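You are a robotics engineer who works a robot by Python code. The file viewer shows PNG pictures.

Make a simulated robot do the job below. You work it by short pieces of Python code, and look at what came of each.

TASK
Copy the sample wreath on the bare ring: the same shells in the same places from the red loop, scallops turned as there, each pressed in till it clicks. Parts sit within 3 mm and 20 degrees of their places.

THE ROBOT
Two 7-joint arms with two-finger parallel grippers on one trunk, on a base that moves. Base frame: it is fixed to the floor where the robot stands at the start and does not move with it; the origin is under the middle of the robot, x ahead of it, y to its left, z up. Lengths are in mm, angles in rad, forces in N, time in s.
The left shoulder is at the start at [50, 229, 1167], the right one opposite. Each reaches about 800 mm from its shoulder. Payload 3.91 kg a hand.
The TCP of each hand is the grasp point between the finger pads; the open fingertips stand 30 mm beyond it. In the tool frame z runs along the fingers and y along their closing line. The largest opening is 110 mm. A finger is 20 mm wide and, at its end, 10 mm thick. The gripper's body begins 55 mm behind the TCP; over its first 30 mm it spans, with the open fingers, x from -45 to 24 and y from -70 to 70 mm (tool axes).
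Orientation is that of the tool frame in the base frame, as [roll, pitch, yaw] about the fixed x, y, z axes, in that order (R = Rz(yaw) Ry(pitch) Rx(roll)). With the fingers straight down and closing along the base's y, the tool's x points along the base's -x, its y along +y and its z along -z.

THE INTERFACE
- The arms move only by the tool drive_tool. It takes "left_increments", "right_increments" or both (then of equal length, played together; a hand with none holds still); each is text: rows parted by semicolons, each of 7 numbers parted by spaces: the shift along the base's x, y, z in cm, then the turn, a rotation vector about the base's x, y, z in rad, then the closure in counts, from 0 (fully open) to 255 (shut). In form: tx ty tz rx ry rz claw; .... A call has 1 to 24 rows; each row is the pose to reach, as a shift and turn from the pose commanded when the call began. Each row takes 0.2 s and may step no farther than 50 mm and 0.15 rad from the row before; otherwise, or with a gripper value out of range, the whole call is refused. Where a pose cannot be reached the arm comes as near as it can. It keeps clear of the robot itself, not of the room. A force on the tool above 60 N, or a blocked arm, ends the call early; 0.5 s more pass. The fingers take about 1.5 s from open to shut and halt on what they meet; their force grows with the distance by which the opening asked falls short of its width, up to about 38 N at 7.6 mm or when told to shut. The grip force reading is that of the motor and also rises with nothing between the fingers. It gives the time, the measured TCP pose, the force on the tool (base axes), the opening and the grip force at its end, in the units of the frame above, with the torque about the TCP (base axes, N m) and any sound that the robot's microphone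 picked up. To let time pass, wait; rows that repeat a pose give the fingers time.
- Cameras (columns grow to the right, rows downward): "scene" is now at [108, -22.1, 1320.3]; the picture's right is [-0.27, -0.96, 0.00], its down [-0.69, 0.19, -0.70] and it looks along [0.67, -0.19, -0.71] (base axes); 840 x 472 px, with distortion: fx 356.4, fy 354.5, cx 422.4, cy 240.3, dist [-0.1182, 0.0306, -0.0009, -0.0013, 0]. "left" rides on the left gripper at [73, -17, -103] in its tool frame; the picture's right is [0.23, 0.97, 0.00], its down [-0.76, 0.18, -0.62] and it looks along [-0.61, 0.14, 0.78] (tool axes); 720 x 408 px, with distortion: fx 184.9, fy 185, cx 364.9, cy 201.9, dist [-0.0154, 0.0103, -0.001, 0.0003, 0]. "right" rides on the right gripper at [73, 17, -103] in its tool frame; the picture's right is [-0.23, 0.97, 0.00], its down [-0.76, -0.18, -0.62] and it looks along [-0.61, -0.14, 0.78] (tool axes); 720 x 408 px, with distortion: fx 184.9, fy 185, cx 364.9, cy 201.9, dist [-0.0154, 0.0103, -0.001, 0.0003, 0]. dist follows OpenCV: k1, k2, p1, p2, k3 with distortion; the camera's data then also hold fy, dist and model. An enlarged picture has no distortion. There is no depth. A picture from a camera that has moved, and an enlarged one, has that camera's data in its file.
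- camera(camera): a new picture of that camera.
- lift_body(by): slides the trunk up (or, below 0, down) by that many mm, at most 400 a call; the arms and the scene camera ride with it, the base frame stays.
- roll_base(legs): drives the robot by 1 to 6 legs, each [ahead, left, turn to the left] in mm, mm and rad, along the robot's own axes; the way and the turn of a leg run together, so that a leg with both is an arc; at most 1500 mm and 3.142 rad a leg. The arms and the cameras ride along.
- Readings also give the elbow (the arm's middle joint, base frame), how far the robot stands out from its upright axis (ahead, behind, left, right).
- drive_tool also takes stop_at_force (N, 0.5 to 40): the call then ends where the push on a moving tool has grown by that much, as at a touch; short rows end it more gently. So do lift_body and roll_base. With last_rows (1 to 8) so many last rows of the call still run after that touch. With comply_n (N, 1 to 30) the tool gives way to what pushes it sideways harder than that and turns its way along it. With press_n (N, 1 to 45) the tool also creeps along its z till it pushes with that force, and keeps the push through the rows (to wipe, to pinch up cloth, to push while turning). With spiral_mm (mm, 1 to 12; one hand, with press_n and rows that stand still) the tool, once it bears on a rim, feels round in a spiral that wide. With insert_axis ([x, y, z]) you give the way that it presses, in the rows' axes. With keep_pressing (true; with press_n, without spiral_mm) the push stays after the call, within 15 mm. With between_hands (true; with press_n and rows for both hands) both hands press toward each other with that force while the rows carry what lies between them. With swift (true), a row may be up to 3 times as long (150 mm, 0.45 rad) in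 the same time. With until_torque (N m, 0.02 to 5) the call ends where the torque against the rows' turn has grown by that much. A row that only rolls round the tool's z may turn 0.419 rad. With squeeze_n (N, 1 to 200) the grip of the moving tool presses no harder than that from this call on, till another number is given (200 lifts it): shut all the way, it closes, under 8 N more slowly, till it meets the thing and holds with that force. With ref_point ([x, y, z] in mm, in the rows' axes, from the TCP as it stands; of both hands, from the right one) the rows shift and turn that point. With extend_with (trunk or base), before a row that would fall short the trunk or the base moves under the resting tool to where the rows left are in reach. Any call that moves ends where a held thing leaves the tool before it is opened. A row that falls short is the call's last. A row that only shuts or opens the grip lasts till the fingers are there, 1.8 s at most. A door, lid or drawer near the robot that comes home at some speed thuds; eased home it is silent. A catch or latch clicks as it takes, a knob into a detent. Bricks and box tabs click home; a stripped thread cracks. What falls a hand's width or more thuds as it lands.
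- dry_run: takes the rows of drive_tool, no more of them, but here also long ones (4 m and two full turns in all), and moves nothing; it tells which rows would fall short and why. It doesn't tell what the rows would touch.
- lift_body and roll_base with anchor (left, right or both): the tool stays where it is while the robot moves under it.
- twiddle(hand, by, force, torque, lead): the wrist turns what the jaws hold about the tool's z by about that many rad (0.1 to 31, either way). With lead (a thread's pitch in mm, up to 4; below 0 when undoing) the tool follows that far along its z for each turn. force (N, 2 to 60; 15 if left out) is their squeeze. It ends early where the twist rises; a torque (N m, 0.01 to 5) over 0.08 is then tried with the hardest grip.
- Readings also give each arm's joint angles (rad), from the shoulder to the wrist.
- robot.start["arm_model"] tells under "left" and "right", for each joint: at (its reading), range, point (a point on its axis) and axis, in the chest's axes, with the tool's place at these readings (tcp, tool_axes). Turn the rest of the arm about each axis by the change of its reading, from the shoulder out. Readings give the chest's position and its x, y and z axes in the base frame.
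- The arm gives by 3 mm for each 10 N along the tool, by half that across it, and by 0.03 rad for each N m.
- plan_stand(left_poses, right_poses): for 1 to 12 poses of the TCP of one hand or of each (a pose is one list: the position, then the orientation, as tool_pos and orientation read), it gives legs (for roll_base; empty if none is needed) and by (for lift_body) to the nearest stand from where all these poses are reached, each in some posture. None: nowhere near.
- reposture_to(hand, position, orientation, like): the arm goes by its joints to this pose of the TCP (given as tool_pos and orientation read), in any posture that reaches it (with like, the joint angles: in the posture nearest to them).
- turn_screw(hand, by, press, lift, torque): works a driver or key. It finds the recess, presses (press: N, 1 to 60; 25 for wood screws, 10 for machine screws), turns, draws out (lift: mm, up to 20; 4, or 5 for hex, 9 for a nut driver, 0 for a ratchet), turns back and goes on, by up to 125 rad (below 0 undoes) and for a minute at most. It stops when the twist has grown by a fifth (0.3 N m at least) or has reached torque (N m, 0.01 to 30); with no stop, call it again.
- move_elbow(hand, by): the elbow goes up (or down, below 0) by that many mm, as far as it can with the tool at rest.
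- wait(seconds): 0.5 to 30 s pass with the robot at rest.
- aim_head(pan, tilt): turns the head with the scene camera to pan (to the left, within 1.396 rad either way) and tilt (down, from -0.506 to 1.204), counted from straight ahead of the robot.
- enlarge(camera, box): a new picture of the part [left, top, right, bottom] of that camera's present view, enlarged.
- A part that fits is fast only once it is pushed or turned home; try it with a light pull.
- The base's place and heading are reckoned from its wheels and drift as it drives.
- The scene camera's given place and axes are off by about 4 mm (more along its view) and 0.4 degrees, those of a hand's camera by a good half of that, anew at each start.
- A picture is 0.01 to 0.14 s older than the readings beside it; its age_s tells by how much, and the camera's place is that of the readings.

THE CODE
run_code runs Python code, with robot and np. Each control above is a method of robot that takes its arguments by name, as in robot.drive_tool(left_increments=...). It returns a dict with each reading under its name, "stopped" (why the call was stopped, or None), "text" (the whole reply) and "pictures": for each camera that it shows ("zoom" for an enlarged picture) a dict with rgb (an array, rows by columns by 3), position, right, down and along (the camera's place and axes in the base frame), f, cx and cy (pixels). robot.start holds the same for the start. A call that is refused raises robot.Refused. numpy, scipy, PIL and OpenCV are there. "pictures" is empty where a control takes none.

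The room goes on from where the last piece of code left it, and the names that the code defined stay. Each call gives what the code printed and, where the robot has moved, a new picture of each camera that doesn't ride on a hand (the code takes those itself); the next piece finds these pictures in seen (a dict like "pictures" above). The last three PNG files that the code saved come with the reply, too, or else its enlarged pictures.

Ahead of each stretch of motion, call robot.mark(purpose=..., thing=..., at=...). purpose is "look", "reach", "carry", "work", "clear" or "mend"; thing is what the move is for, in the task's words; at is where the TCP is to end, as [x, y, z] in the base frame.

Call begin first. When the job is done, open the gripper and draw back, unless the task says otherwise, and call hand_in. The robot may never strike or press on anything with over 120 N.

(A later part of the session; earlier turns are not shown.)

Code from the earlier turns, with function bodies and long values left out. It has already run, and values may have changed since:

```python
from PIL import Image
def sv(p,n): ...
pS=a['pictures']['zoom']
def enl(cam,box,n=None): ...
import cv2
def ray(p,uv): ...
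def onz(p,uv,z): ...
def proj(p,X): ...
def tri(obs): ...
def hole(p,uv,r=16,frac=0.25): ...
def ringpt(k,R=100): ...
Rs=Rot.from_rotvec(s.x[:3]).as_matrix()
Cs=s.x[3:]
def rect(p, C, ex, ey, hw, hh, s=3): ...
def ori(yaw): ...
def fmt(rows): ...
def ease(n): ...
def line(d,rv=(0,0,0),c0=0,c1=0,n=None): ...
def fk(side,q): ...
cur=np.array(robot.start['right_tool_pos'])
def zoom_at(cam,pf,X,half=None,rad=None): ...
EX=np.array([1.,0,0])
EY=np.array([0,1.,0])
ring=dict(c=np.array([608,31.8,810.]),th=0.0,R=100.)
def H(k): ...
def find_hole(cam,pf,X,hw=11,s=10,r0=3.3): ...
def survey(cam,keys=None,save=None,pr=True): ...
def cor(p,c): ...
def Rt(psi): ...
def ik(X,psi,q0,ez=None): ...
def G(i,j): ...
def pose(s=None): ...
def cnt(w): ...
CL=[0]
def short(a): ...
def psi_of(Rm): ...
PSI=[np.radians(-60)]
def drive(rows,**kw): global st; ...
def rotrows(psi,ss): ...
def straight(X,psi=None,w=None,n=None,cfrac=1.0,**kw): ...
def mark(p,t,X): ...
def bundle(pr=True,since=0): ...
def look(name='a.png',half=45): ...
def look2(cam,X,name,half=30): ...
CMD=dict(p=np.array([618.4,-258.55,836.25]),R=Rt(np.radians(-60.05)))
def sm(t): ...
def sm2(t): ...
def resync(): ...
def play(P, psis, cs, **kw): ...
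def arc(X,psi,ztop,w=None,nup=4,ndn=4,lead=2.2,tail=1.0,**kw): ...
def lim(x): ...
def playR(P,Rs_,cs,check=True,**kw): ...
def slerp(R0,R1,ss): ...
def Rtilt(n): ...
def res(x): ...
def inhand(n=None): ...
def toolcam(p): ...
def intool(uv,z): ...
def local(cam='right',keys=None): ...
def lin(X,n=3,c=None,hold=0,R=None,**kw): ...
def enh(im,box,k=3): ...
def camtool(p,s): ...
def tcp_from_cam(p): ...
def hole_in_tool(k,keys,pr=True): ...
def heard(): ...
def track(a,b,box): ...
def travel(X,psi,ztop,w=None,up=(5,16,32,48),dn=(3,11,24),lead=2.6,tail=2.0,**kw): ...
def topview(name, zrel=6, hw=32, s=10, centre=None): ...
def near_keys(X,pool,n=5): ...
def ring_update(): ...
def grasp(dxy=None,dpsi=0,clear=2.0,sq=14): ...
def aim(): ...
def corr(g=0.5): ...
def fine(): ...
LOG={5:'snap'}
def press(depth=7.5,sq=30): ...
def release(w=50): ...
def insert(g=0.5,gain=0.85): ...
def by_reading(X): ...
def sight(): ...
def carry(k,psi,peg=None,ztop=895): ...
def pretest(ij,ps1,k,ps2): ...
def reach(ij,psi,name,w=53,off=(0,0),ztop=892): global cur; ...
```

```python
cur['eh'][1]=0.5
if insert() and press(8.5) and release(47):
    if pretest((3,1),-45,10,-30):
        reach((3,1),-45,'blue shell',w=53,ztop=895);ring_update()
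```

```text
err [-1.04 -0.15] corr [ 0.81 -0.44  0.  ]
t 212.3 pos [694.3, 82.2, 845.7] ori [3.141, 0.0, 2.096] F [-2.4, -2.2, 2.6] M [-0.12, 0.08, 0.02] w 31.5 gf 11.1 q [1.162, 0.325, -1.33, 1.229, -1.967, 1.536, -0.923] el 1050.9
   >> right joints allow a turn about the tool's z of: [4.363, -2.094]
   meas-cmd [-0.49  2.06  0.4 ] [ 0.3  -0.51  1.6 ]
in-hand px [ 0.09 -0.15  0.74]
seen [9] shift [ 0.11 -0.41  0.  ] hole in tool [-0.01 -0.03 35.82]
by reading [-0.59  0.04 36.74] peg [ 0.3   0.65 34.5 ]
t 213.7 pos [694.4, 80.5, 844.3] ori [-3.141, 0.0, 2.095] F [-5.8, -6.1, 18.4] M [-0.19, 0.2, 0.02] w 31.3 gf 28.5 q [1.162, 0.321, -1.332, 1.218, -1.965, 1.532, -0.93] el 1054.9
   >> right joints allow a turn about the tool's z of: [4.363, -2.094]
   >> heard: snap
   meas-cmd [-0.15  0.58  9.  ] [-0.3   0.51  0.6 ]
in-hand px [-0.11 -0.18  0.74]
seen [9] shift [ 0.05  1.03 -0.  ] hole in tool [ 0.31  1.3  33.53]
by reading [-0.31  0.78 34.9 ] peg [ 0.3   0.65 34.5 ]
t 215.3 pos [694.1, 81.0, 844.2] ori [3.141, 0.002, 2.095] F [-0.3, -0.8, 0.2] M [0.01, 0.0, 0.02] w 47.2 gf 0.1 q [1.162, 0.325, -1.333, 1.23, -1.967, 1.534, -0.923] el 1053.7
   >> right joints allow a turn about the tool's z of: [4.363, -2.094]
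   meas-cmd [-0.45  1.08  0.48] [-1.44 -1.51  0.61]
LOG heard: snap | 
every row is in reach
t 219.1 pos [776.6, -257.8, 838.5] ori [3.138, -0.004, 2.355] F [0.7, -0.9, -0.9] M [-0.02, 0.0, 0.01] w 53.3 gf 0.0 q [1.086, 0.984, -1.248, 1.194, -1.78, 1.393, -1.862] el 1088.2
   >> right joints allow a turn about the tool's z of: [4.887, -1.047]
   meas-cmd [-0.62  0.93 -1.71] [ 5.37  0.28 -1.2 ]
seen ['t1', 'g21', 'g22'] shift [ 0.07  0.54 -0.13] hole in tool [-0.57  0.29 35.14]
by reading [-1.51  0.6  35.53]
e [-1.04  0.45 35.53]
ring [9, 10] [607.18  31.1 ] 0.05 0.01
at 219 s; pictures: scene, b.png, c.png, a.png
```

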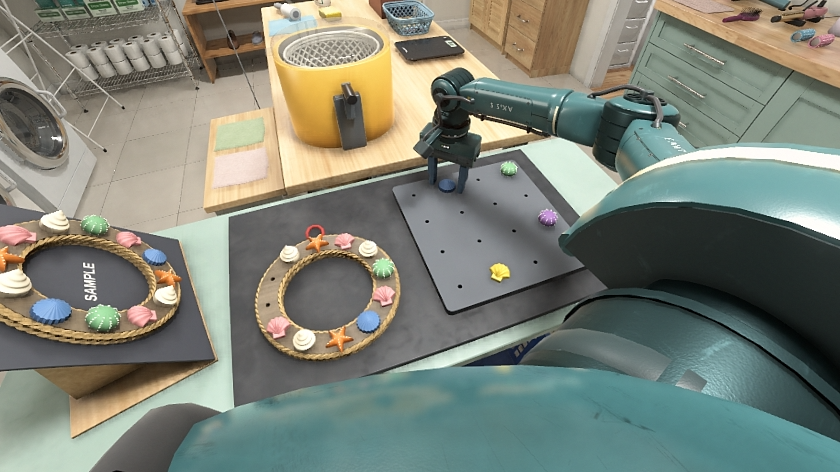

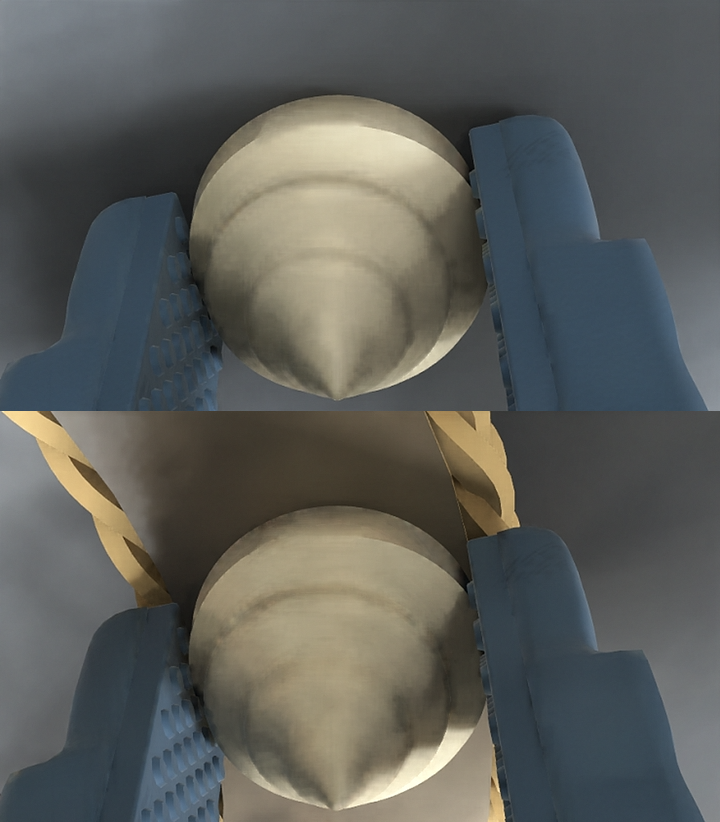

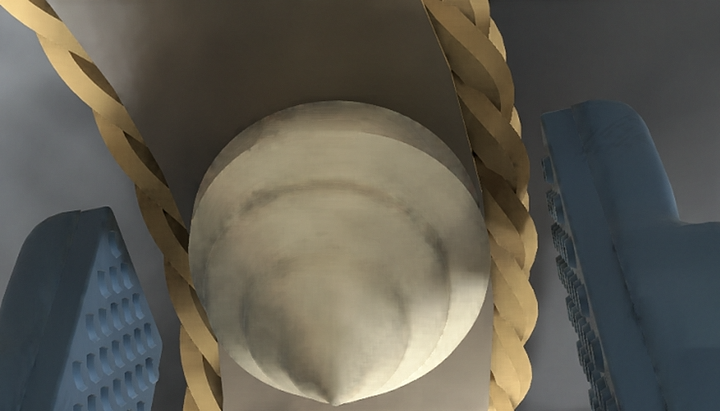

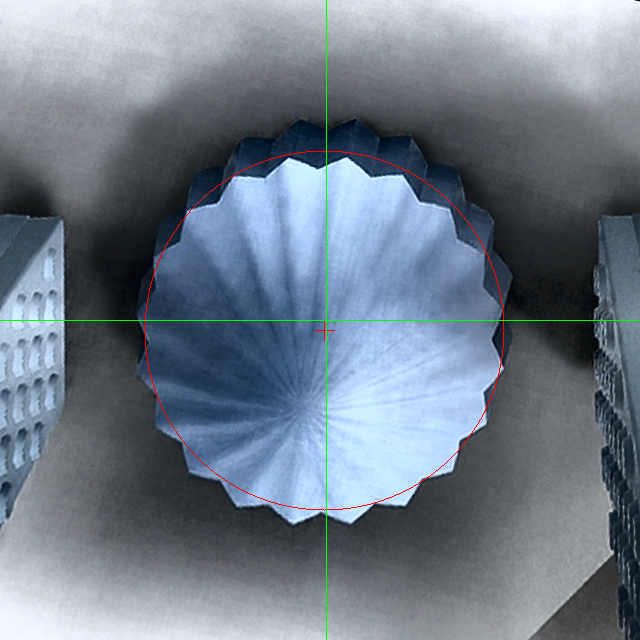

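```python
cur['e'][2]=35.2
grasp(dxy=(-0.7,-0.1),clear=1.4)
```

```text
shift [-0.7 -0.1  1.1]
t 221.3 pos [778.0, -258.6, 837.8] ori [3.138, -0.004, 2.355] F [-0.2, 0.5, -0.1] M [-0.01, 0.0, 0.0] w 35.2 gf 11.7 q [1.084, 0.984, -1.248, 1.189, -1.78, 1.391, -1.868] el 1088.2
   >> right joints allow a turn about the tool's z of: [4.887, -1.047]
   meas-cmd [ 0.35  0.7  -1.31] [ 5.37  0.28 -1.2 ]
seen ['t1', 'g21', 'g22'] shift [ 0.16 -0.2  -0.17] hole in tool [ 0.26  0.55 33.96]
by reading [-0.02  0.75 34.57]
e [ 0.12  0.65 34.57]
at 221 s; pictures: scene, a.png
```

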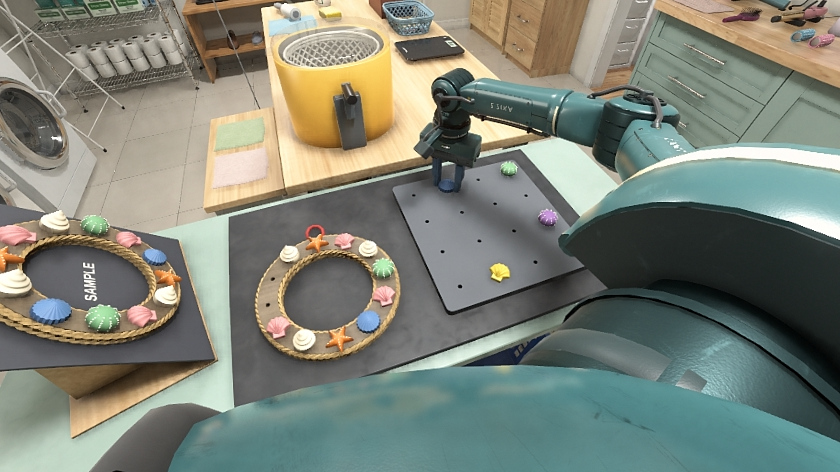

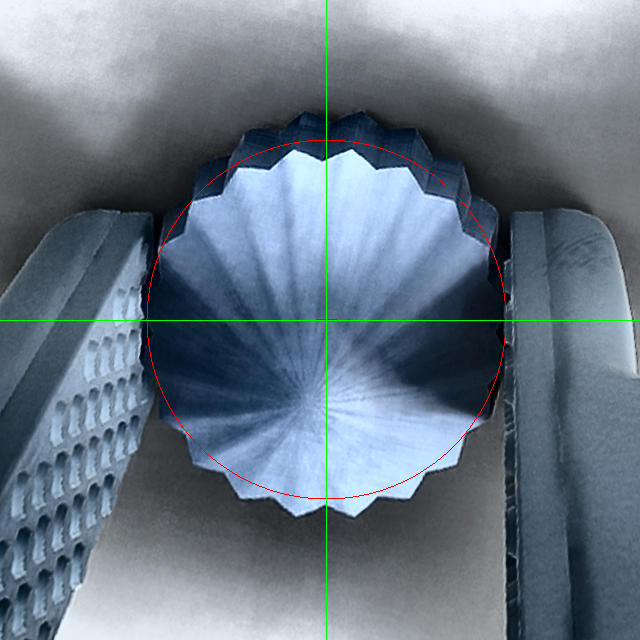

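```python
carry(10,-30,peg=(0.25,0.55,34.0),ztop=902)
```

```text
t 225.6 pos [658.5, 117.4, 859.9] ori [3.138, 0.0, 2.619] F [0.7, 0.4, -0.3] M [0.01, 0.0, -0.02] w 35.2 gf 11.8 q [1.199, 0.265, -1.382, 1.306, -1.943, 1.555, -1.304] el 1059.1
   >> right joints allow a turn about the tool's z of: [4.712, -1.745]
   meas-cmd [ 1.   -0.04  0.3 ] [ 3.11 -1.79  1.01]
in-hand px [-0.77 -0.52  0.37]
seen [9] shift [ 0.81 -1.24 -0.  ] hole in tool [-0.22  0.25 49.89]
by reading [ 0.74  0.59 50.87] peg [ 0.25  0.55 34.  ]
at 226 s; pictures: scene, b.png
```

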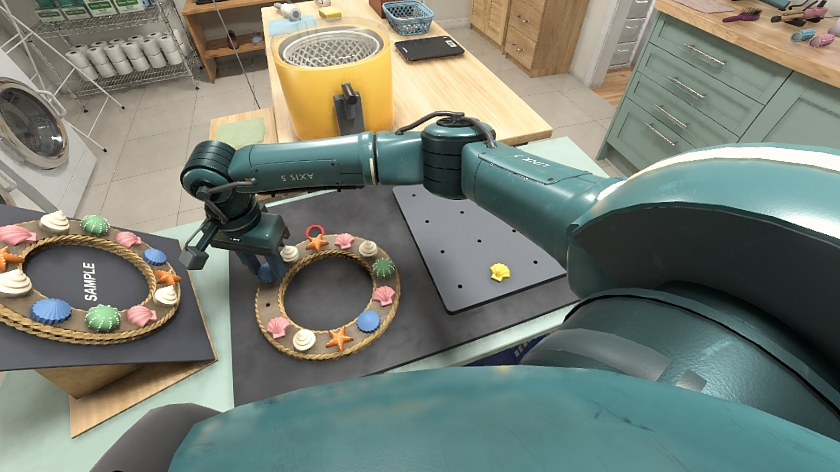

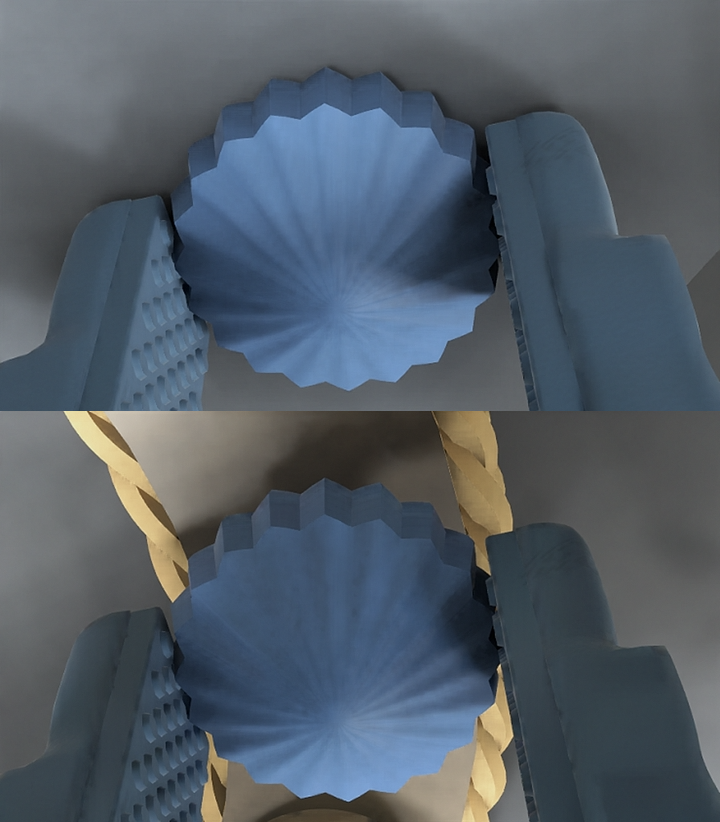

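```python
if insert() and press(8.5) and release(50):
    if pretest((3,3),-30,9,-5):
        reach((3,3),-30,'green urchin',w=53,ztop=895);ring_update()
```

```text
err [-0.47 -0.3 ] corr [ 0.65 -0.44 -0.  ]
t 227.3 pos [657.8, 117.4, 844.6] ori [3.138, 0.002, 2.619] F [-0.4, 0.3, -0.1] M [0.05, -0.02, -0.03] w 35.2 gf 12.3 q [1.178, 0.26, -1.395, 1.283, -1.955, 1.525, -1.314] el 1056.7
   >> right joints allow a turn about the tool's z of: [4.712, -1.745]
   meas-cmd [-0.35  0.4  -0.2 ] [ 2.11 -3.53  1.01]
in-hand px [-0.4  -0.43  0.42]
by reading [ 0.63  0.06 36.05] peg [ 0.25  0.55 34.  ]
t 228.8 pos [658.8, 117.5, 841.7] ori [3.141, 0.002, 2.62] F [-2.2, -4.6, 17.1] M [-0.14, 0.13, 0.08] w 34.9 gf 28.8 q [1.178, 0.253, -1.398, 1.269, -1.955, 1.524, -1.323] el 1049.9
   >> right joints allow a turn about the tool's z of: [4.712, -1.745]
   >> heard: snap
   meas-cmd [0.69 0.47 6.9 ] [-0.48 -2.03  2.01]
in-hand px [-0.32  0.05  0.43]
by reading [ 0.96  0.49 33.64] peg [ 0.25  0.55 34.  ]
t 230.6 pos [658.7, 118.3, 842.8] ori [-3.138, 0.001, 2.621] F [-0.8, -0.4, -0.4] M [0.03, 0.05, 0.03] w 50.1 gf 0.0 q [1.18, 0.253, -1.4, 1.272, -1.953, 1.527, -1.318] el 1055.0
   >> right joints allow a turn about the tool's z of: [4.712, -1.745]
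   meas-cmd [0.59 1.27 0.08] [-3.61  0.92  3.  ]
LOG heard: snap | 
every row is in reach
t 235.7 pos [777.3, -407.3, 839.1] ori [-3.14, 0.003, 2.621] F [-0.4, -0.3, 0.1] M [-0.02, 0.02, 0.01] w 52.7 gf 0.1 q [1.054, 1.117, -1.213, 0.922, -1.682, 1.347, -2.538] el 1097.0
   >> right joints allow a turn about the tool's z of: [5.411, -0.349]
   meas-cmd [-0.1   1.23 -1.11] [-2.88 -1.81  3.  ]
seen ['g32', 'g23'] shift [ 0.11 -1.09  0.13] hole in tool [ 0.12 -0.16 34.97]
by reading [-0.46  0.6  35.87]
e [-0.17  0.22 35.87]
ring [9] [607.3   31.15] 0.05 0.0
at 236 s; pictures: scene, b.png, c.png, a.png
```

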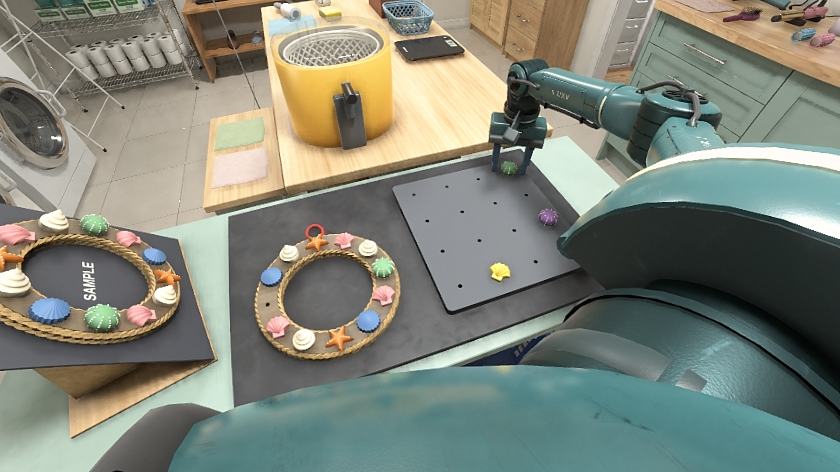

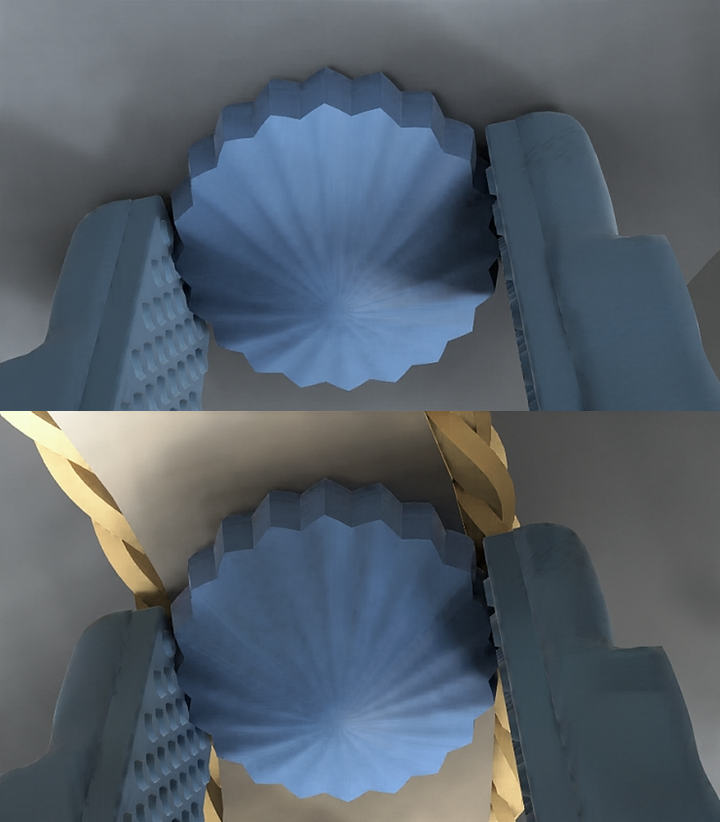

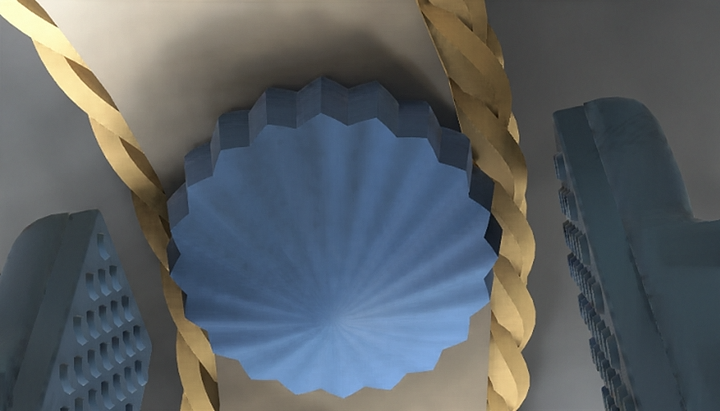

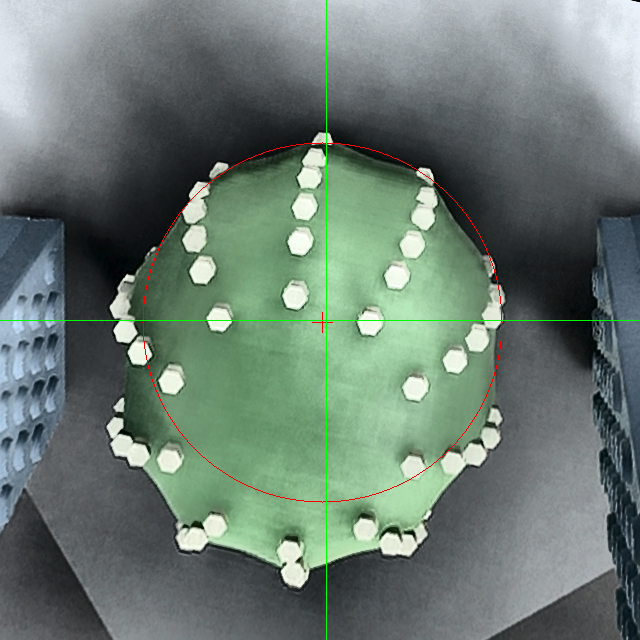

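```python
cur['e'][2]=35.2
grasp(dxy=(0,-0.7),clear=2.1)
```

```text
shift [ 0.  -0.7  0.4]
t 238.2 pos [776.1, -410.9, 840.2] ori [-3.14, 0.003, 2.621] F [-0.1, 0.5, -0.3] M [0.01, 0.01, 0.01] w 34.2 gf 10.8 q [1.052, 1.121, -1.213, 0.923, -1.681, 1.347, -2.539] el 1095.4
   >> right joints allow a turn about the tool's z of: [5.411, -0.349]
   meas-cmd [-0.95 -1.77  0.39] [-2.88 -1.81  3.  ]
seen ['g32', 'g23'] shift [-0.41 -0.67  0.03] hole in tool [ 0.29  1.48 35.2 ]
by reading [-0.32  3.23 36.49]
e [-0.02  2.35 36.49]
at 238 s; pictures: scene, a.png
```

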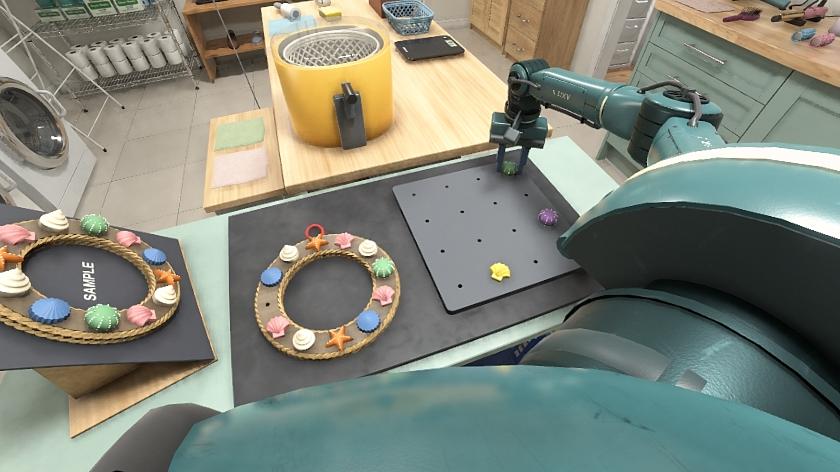

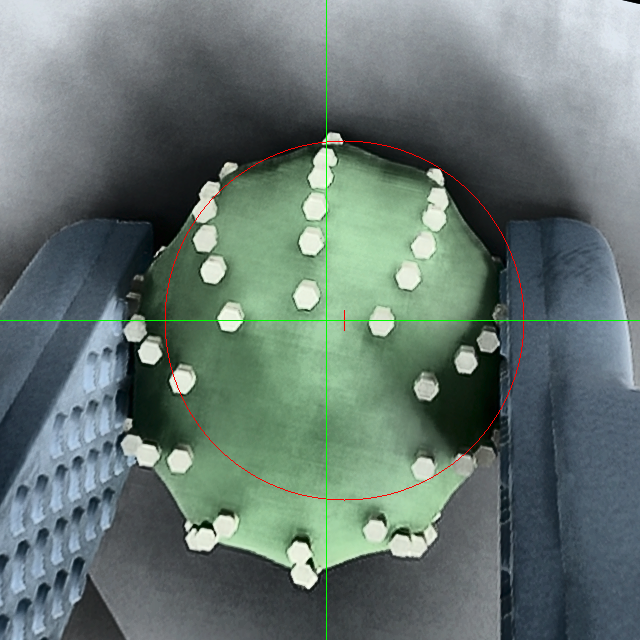

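```python
carry(9,-5,peg=(0.15,0.65,35.2),ztop=904)
```

```text
t 243.4 pos [606.5, 131.4, 859.7] ori [3.14, 0.001, 3.053] F [-0.2, 0.0, -0.9] M [-0.01, -0.03, 0.01] w 34.3 gf 11.4 q [1.185, 0.255, -1.417, 1.457, -1.95, 1.578, -1.573] el 1055.6
   >> right joints allow a turn about the tool's z of: [4.887, -1.396]
   meas-cmd [-1.06  0.32 -1.1 ] [ 1.5  -1.14 -1.33]
in-hand px [-0.18 -1.74  0.92]
by reading [-0.39 -0.   50.59] peg [ 0.15  0.65 35.2 ]
at 243 s; pictures: scene, b.png
```

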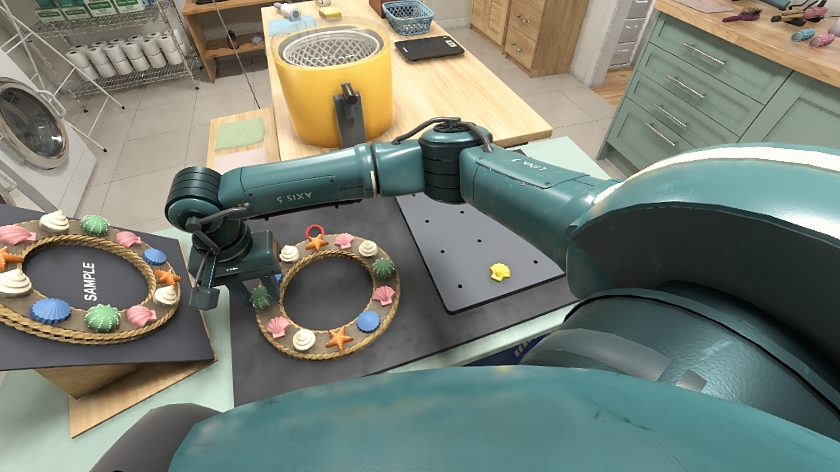

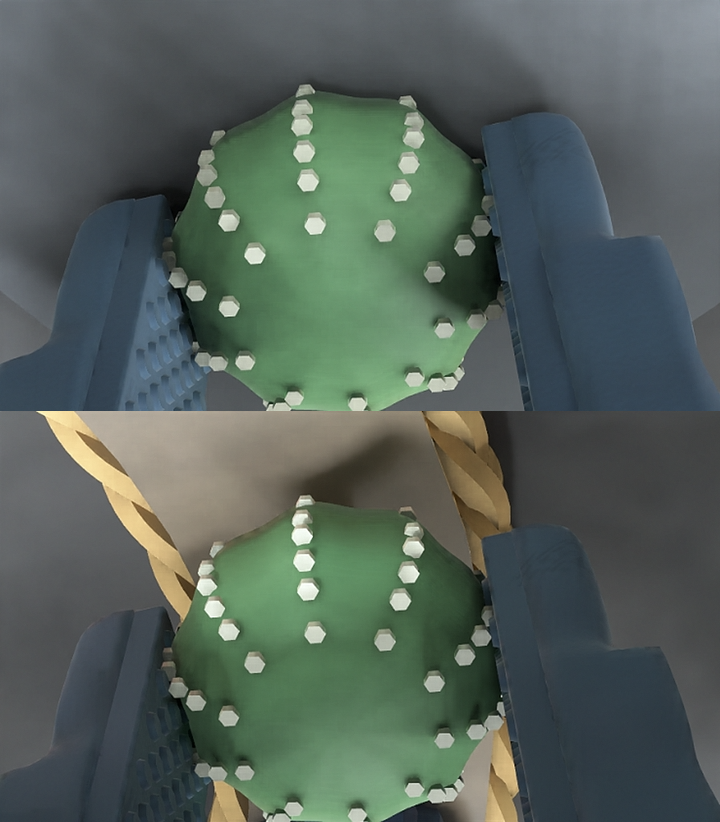

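```python
cur['peg'][0]=0.0
ok=insert() and press(8.5) and release(50)
print(ok,LOG)
```

```text
err [-0.39 -0.65] corr [-0.17 -0.45 -0.  ]
t 245.3 pos [606.9, 131.1, 846.3] ori [3.14, 0.001, 3.053] F [0.2, 0.3, 0.3] M [-0.02, 0.03, 0.03] w 34.3 gf 11.2 q [1.166, 0.253, -1.433, 1.44, -1.965, 1.55, -1.581] el 1048.4
   >> right joints allow a turn about the tool's z of: [5.061, -1.396]
   meas-cmd [-0.49  0.47  0.3 ] [ 1.5  -1.14 -1.33]
in-hand px [-0.1  -1.62  0.92]
by reading [-0.5   0.6  36.89] peg [ 0.    0.65 35.2 ]
t 246.7 pos [608.0, 131.2, 844.3] ori [-3.139, 0.005, 3.052] F [0.6, -3.4, 19.3] M [-0.2, 0.06, 0.04] w 33.6 gf 29.2 q [1.164, 0.25, -1.435, 1.431, -1.969, 1.546, -1.585] el 1050.4
   >> right joints allow a turn about the tool's z of: [5.061, -1.396]
   >> heard: snap
   meas-cmd [0.59 0.54 8.3 ] [-3.02 -4.75 -2.33]
in-hand px [-0.12  0.17  0.93]
by reading [ 0.09  0.64 35.17] peg [ 0.    0.65 35.2 ]
t 248.4 pos [607.7, 131.9, 844.6] ori [-3.14, -0.002, 3.051] F [0.3, 0.1, -0.1] M [-0.06, 0.0, 0.01] w 49.7 gf 0.0 q [1.166, 0.25, -1.435, 1.435, -1.962, 1.548, -1.583] el 1049.7
   >> right joints allow a turn about the tool's z of: [5.061, -1.396]
   meas-cmd [ 0.29  1.24 -0.17] [-1.41  2.13 -3.32]
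LOG heard: snap | 
True {5: 'snap', 4: 'heard: snap | ', 6: 'heard: snap | ', 8: 'heard: snap | ', 1: 'heard: snap | ', 3: 'heard: snap | ', 2: 'heard: snap | ', 7: 'heard: snap | ', 0: 'heard: snap | ', 11: 'heard: snap | ', 10: 'heard: snap | ', 9: 'heard: snap | '}
at 248 s; pictures: scene, b.png, c.png
```

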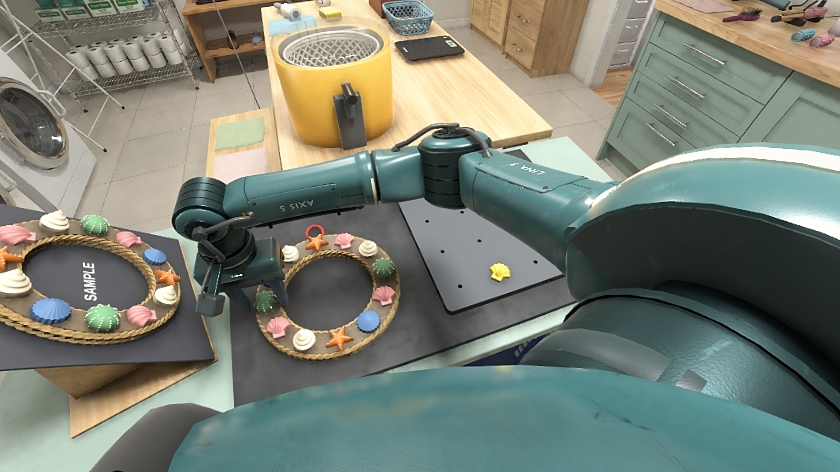

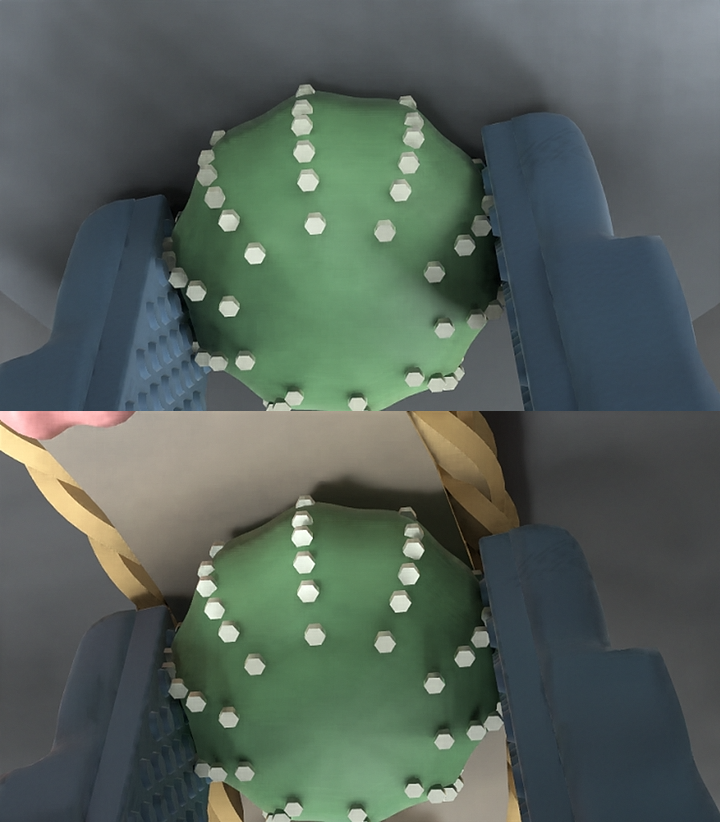

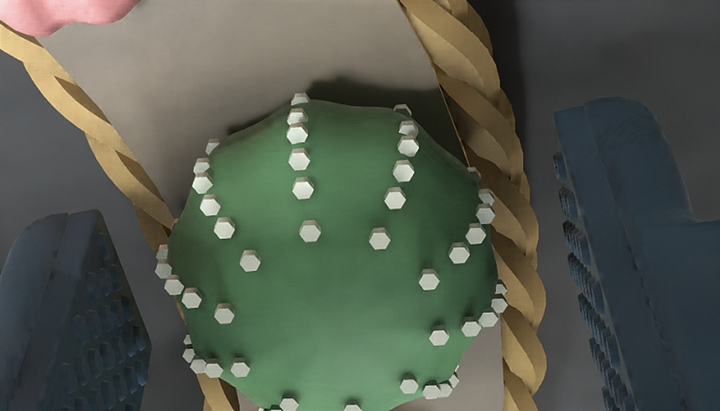

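```python
mark('work','green urchin',CMD['p']+[0,0,3])
RB=[245,225,410,370]
s0=enl('scene',RB);l0=look2('left',H(9),None,half=40)
p_=CMD['p'].copy()
play([p_],[PSI[0]],[255],squeeze_n=4);h0=inhand()
if not heard():
    zz=(0.5,1,1.5,2,2.5,3,3,3)
    play([p_+[0,0,d] for d in zz],[PSI[0]]*len(zz),[255]*len(zz))
h1=inhand();s1=enl('scene',RB)
print('shell in hand',track(h0,h1,(240,120,440,320)),'rope in hand',track(h0,h1,(60,30,180,160)),track(h0,h1,(400,27,530,100)))
for k in (9,7,11,3):
    u,v=proj(cor(s0,'scene'),H(k)+[0,0,8]).astype(int);print(k,track(s0,s1,(u-28,v-28,u+28,v+28)))
Image.fromarray(np.vstack([h0['rgb'],h1['rgb']])).save('b.png');sv(s1,'a.png')
```

```text
t 249.7 pos [607.7, 131.4, 845.0] ori [-3.14, -0.002, 3.051] F [0.0, -0.8, 2.4] M [-0.08, -0.01, -0.03] w 34.8 gf 3.5 q [1.166, 0.25, -1.435, 1.435, -1.962, 1.548, -1.583] el 1049.7
   >> right_mean force: [0.01, -0.43, 0.42]
   >> right joints allow a turn about the tool's z of: [5.061, -1.396]
   meas-cmd [0.29 0.74 0.23] [-1.41  2.13 -3.32]
t 251.4 pos [607.2, 130.4, 846.7] ori [-3.141, -0.002, 3.051] F [0.5, -0.8, -2.1] M [0.0, 0.01, 0.02] w 34.8 gf 4.2 q [1.168, 0.253, -1.433, 1.44, -1.96, 1.552, -1.581] el 1050.0
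   >> right_mean force: [-0.15, -0.15, -2.04]
   >> right joints allow a turn about the tool's z of: [5.061, -1.396]
   meas-cmd [-0.21 -0.26 -1.07] [-0.41  2.04 -3.33]
shell in hand [-0.   -0.24  0.99] rope in hand [ 1.16 -1.17  0.99] [ 0.97 -0.02  0.98]
9 [-1.04 -1.49  0.89]
7 [-0.58 -0.89  0.99]
11 [-0.14 -1.49  0.95]
3 [ 0.07 -0.1   0.98]
at 251 s; pictures: scene, b.png, a.png
```

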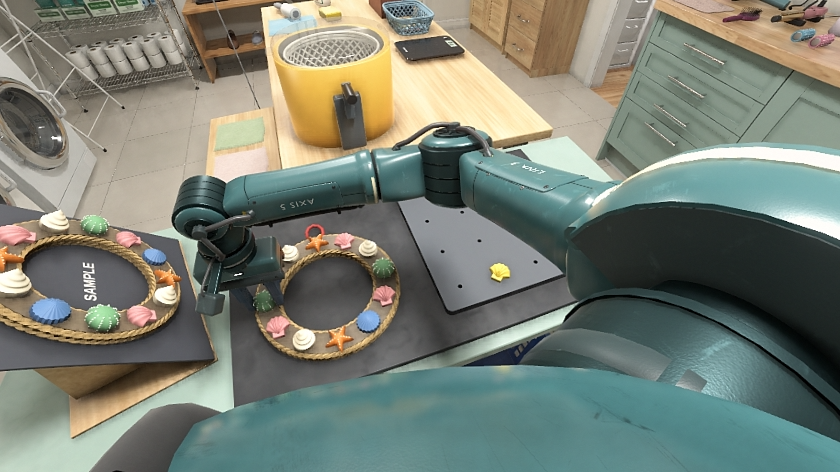

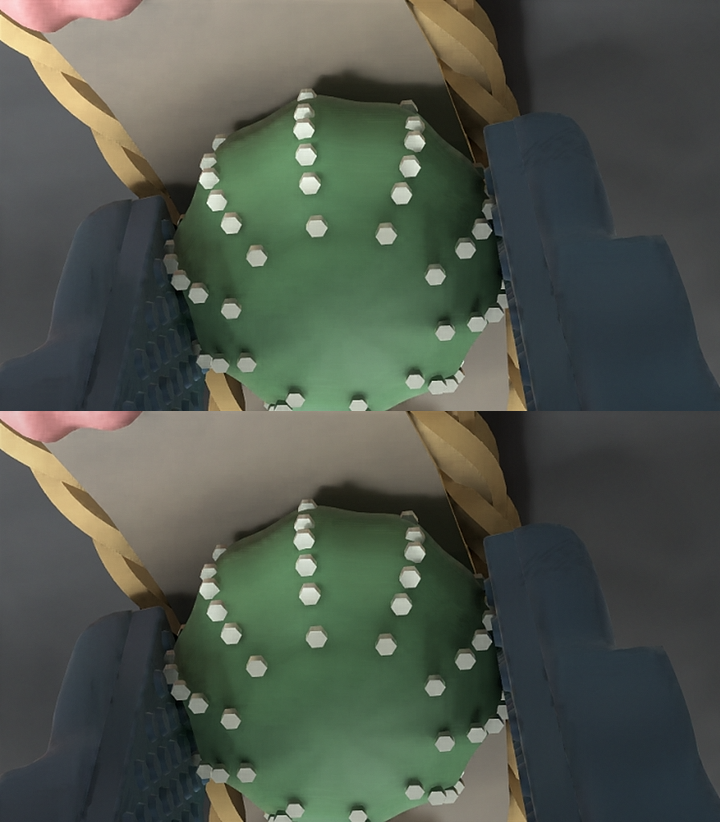

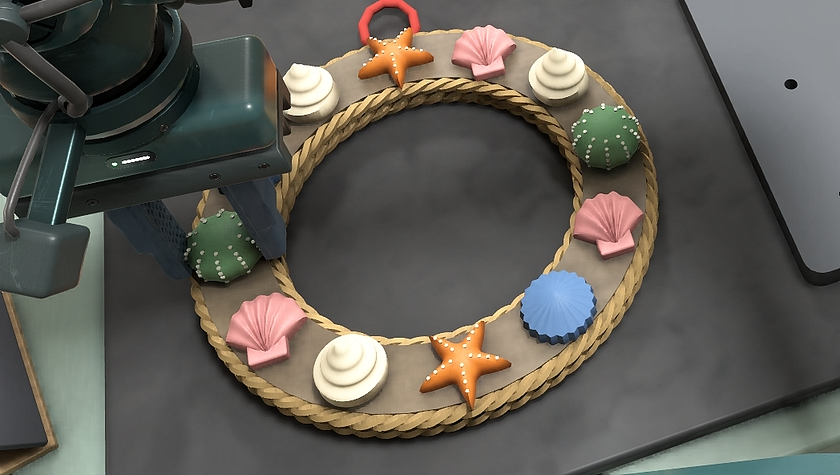

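```python
Xe=np.array([600,-190,990.])
mark('clear','wreath',Xe)
play([p_+[0,0,d] for d in (2,1,0,-0.4,-0.4)],[PSI[0]]*5,[255]*4+[cnt(52)])
if not heard():
    N=15;i=np.arange(1,N+1);s=sm2((i-2.5)/(N-2.5));q_=CMD['p'].copy()
    P=q_+np.outer(s,Xe-q_);P[:,2]=q_[2]+np.interp(i,[0,1,2,3,4,6,9,12,15],[0,8,25,45,64,92,120,138,Xe[2]-q_[2]])
    play(P,PSI[0]+np.radians(-25)*s,CL[0]*(1-np.clip((i-3)/5,0,1)),check=True)
pf=robot.camera(camera='scene')['pictures']['scene']
zf=enl('scene',[245,215,410,370],'c.png');zS=enl('scene',[0,200,200,350])
A=rect(cor(zf,'scene'),ring['c']+[0,0,7],EX,EY,150,170,2.6)
for k in range(12):
    d=H(k)-ring['c'];cv2.drawMarker(A,(int((150-d[1])*2.6),int((170-d[0])*2.6)),(255,0,0),0,12)
Image.fromarray(np.hstack([rect(pS,Cs,Rs[:,0],Rs[:,1],150,170,2.6),A])).save('a.png');sv(zS,'b.png')
```

```text
t 252.7 pos [608.0, 131.2, 843.9] ori [-3.14, -0.002, 3.051] F [0.9, -0.3, 0.2] M [0.02, -0.03, 0.01] w 51.5 gf 0.1 q [1.166, 0.251, -1.436, 1.435, -1.962, 1.546, -1.585] el 1050.0
   >> right joints allow a turn about the tool's z of: [5.061, -1.396]
   meas-cmd [ 0.59  0.54 -0.47] [-1.41  2.13 -3.32]
t 256.1 pos [598.9, -189.4, 989.8] ori [3.14, -0.005, 2.618] F [0.3, -0.2, 0.5] M [0.0, 0.05, 0.02] w 109.8 gf 0.1 q [1.208, 1.316, -1.122, 2.147, -1.592, 1.7, -1.501] el 1141.3
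   >> right joints allow a turn about the tool's z of: [4.363, -1.396]
   meas-cmd [-1.1  0.6 -0.2] [3.88 3.53 0.  ]
at 256 s; pictures: scene, c.png, a.png, b.png
```

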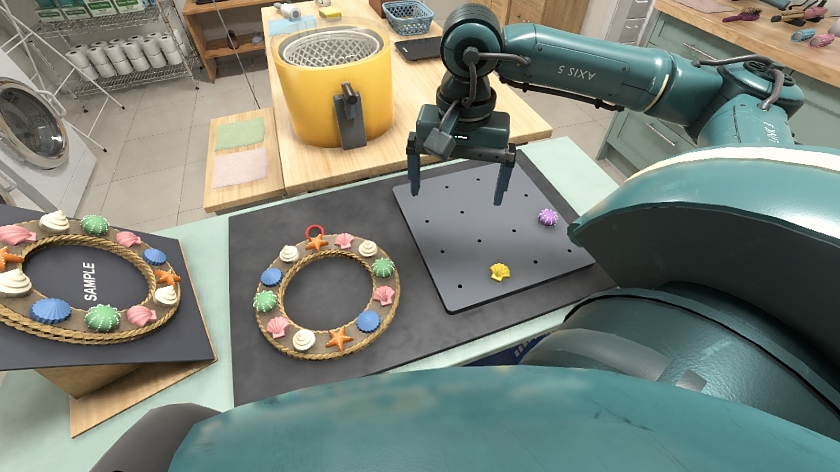

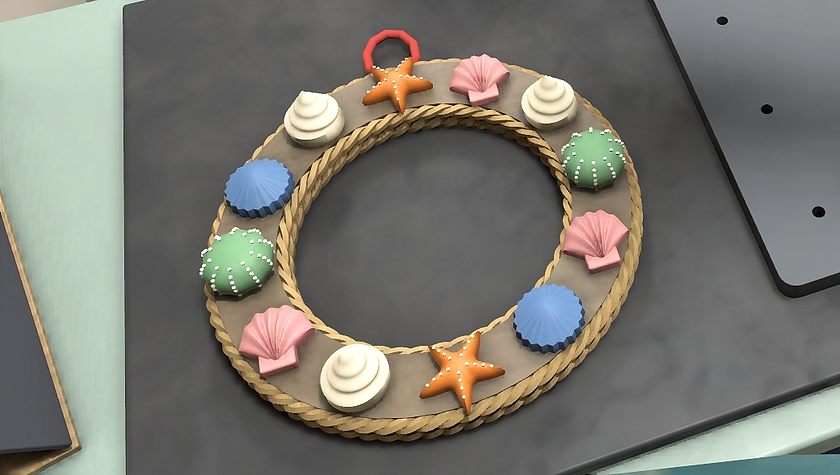

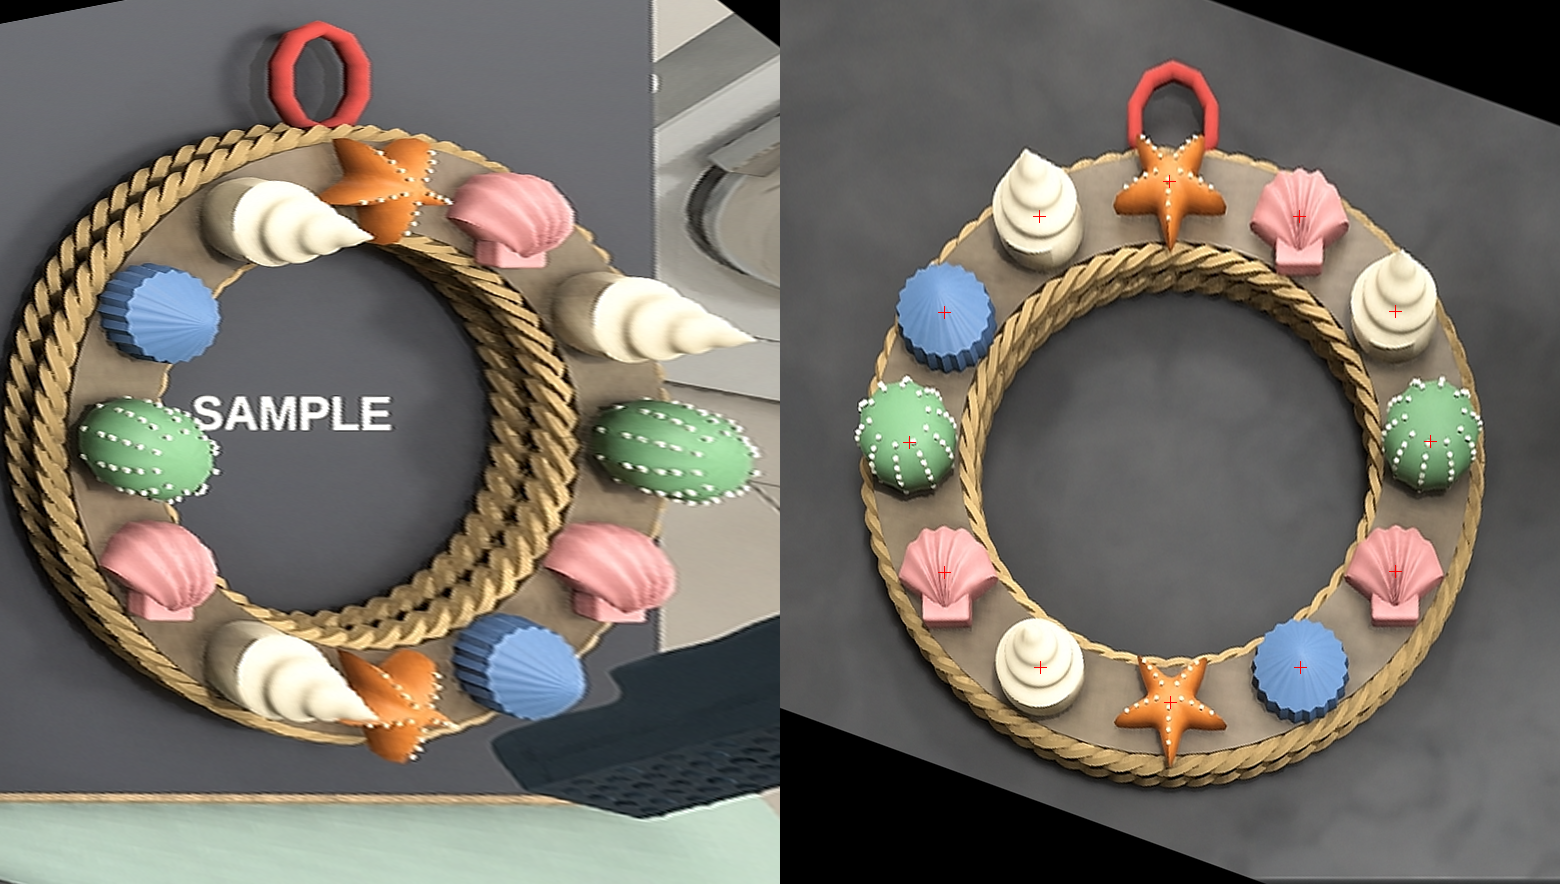

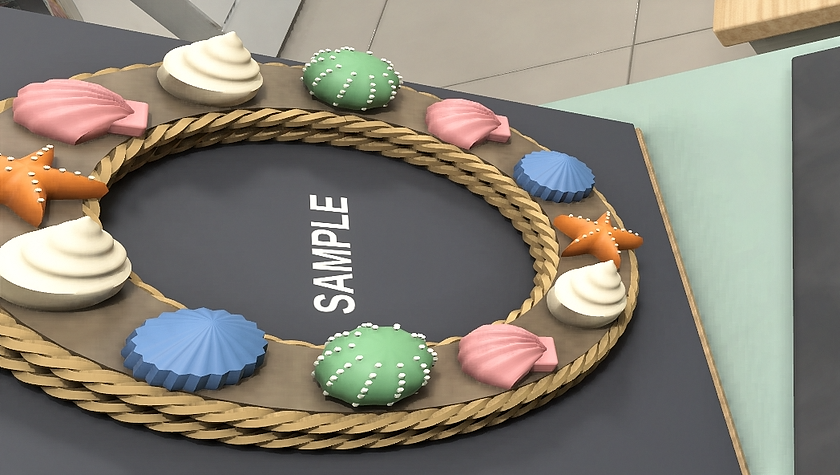

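Request:
hand_in()

```text
Handed in.
```

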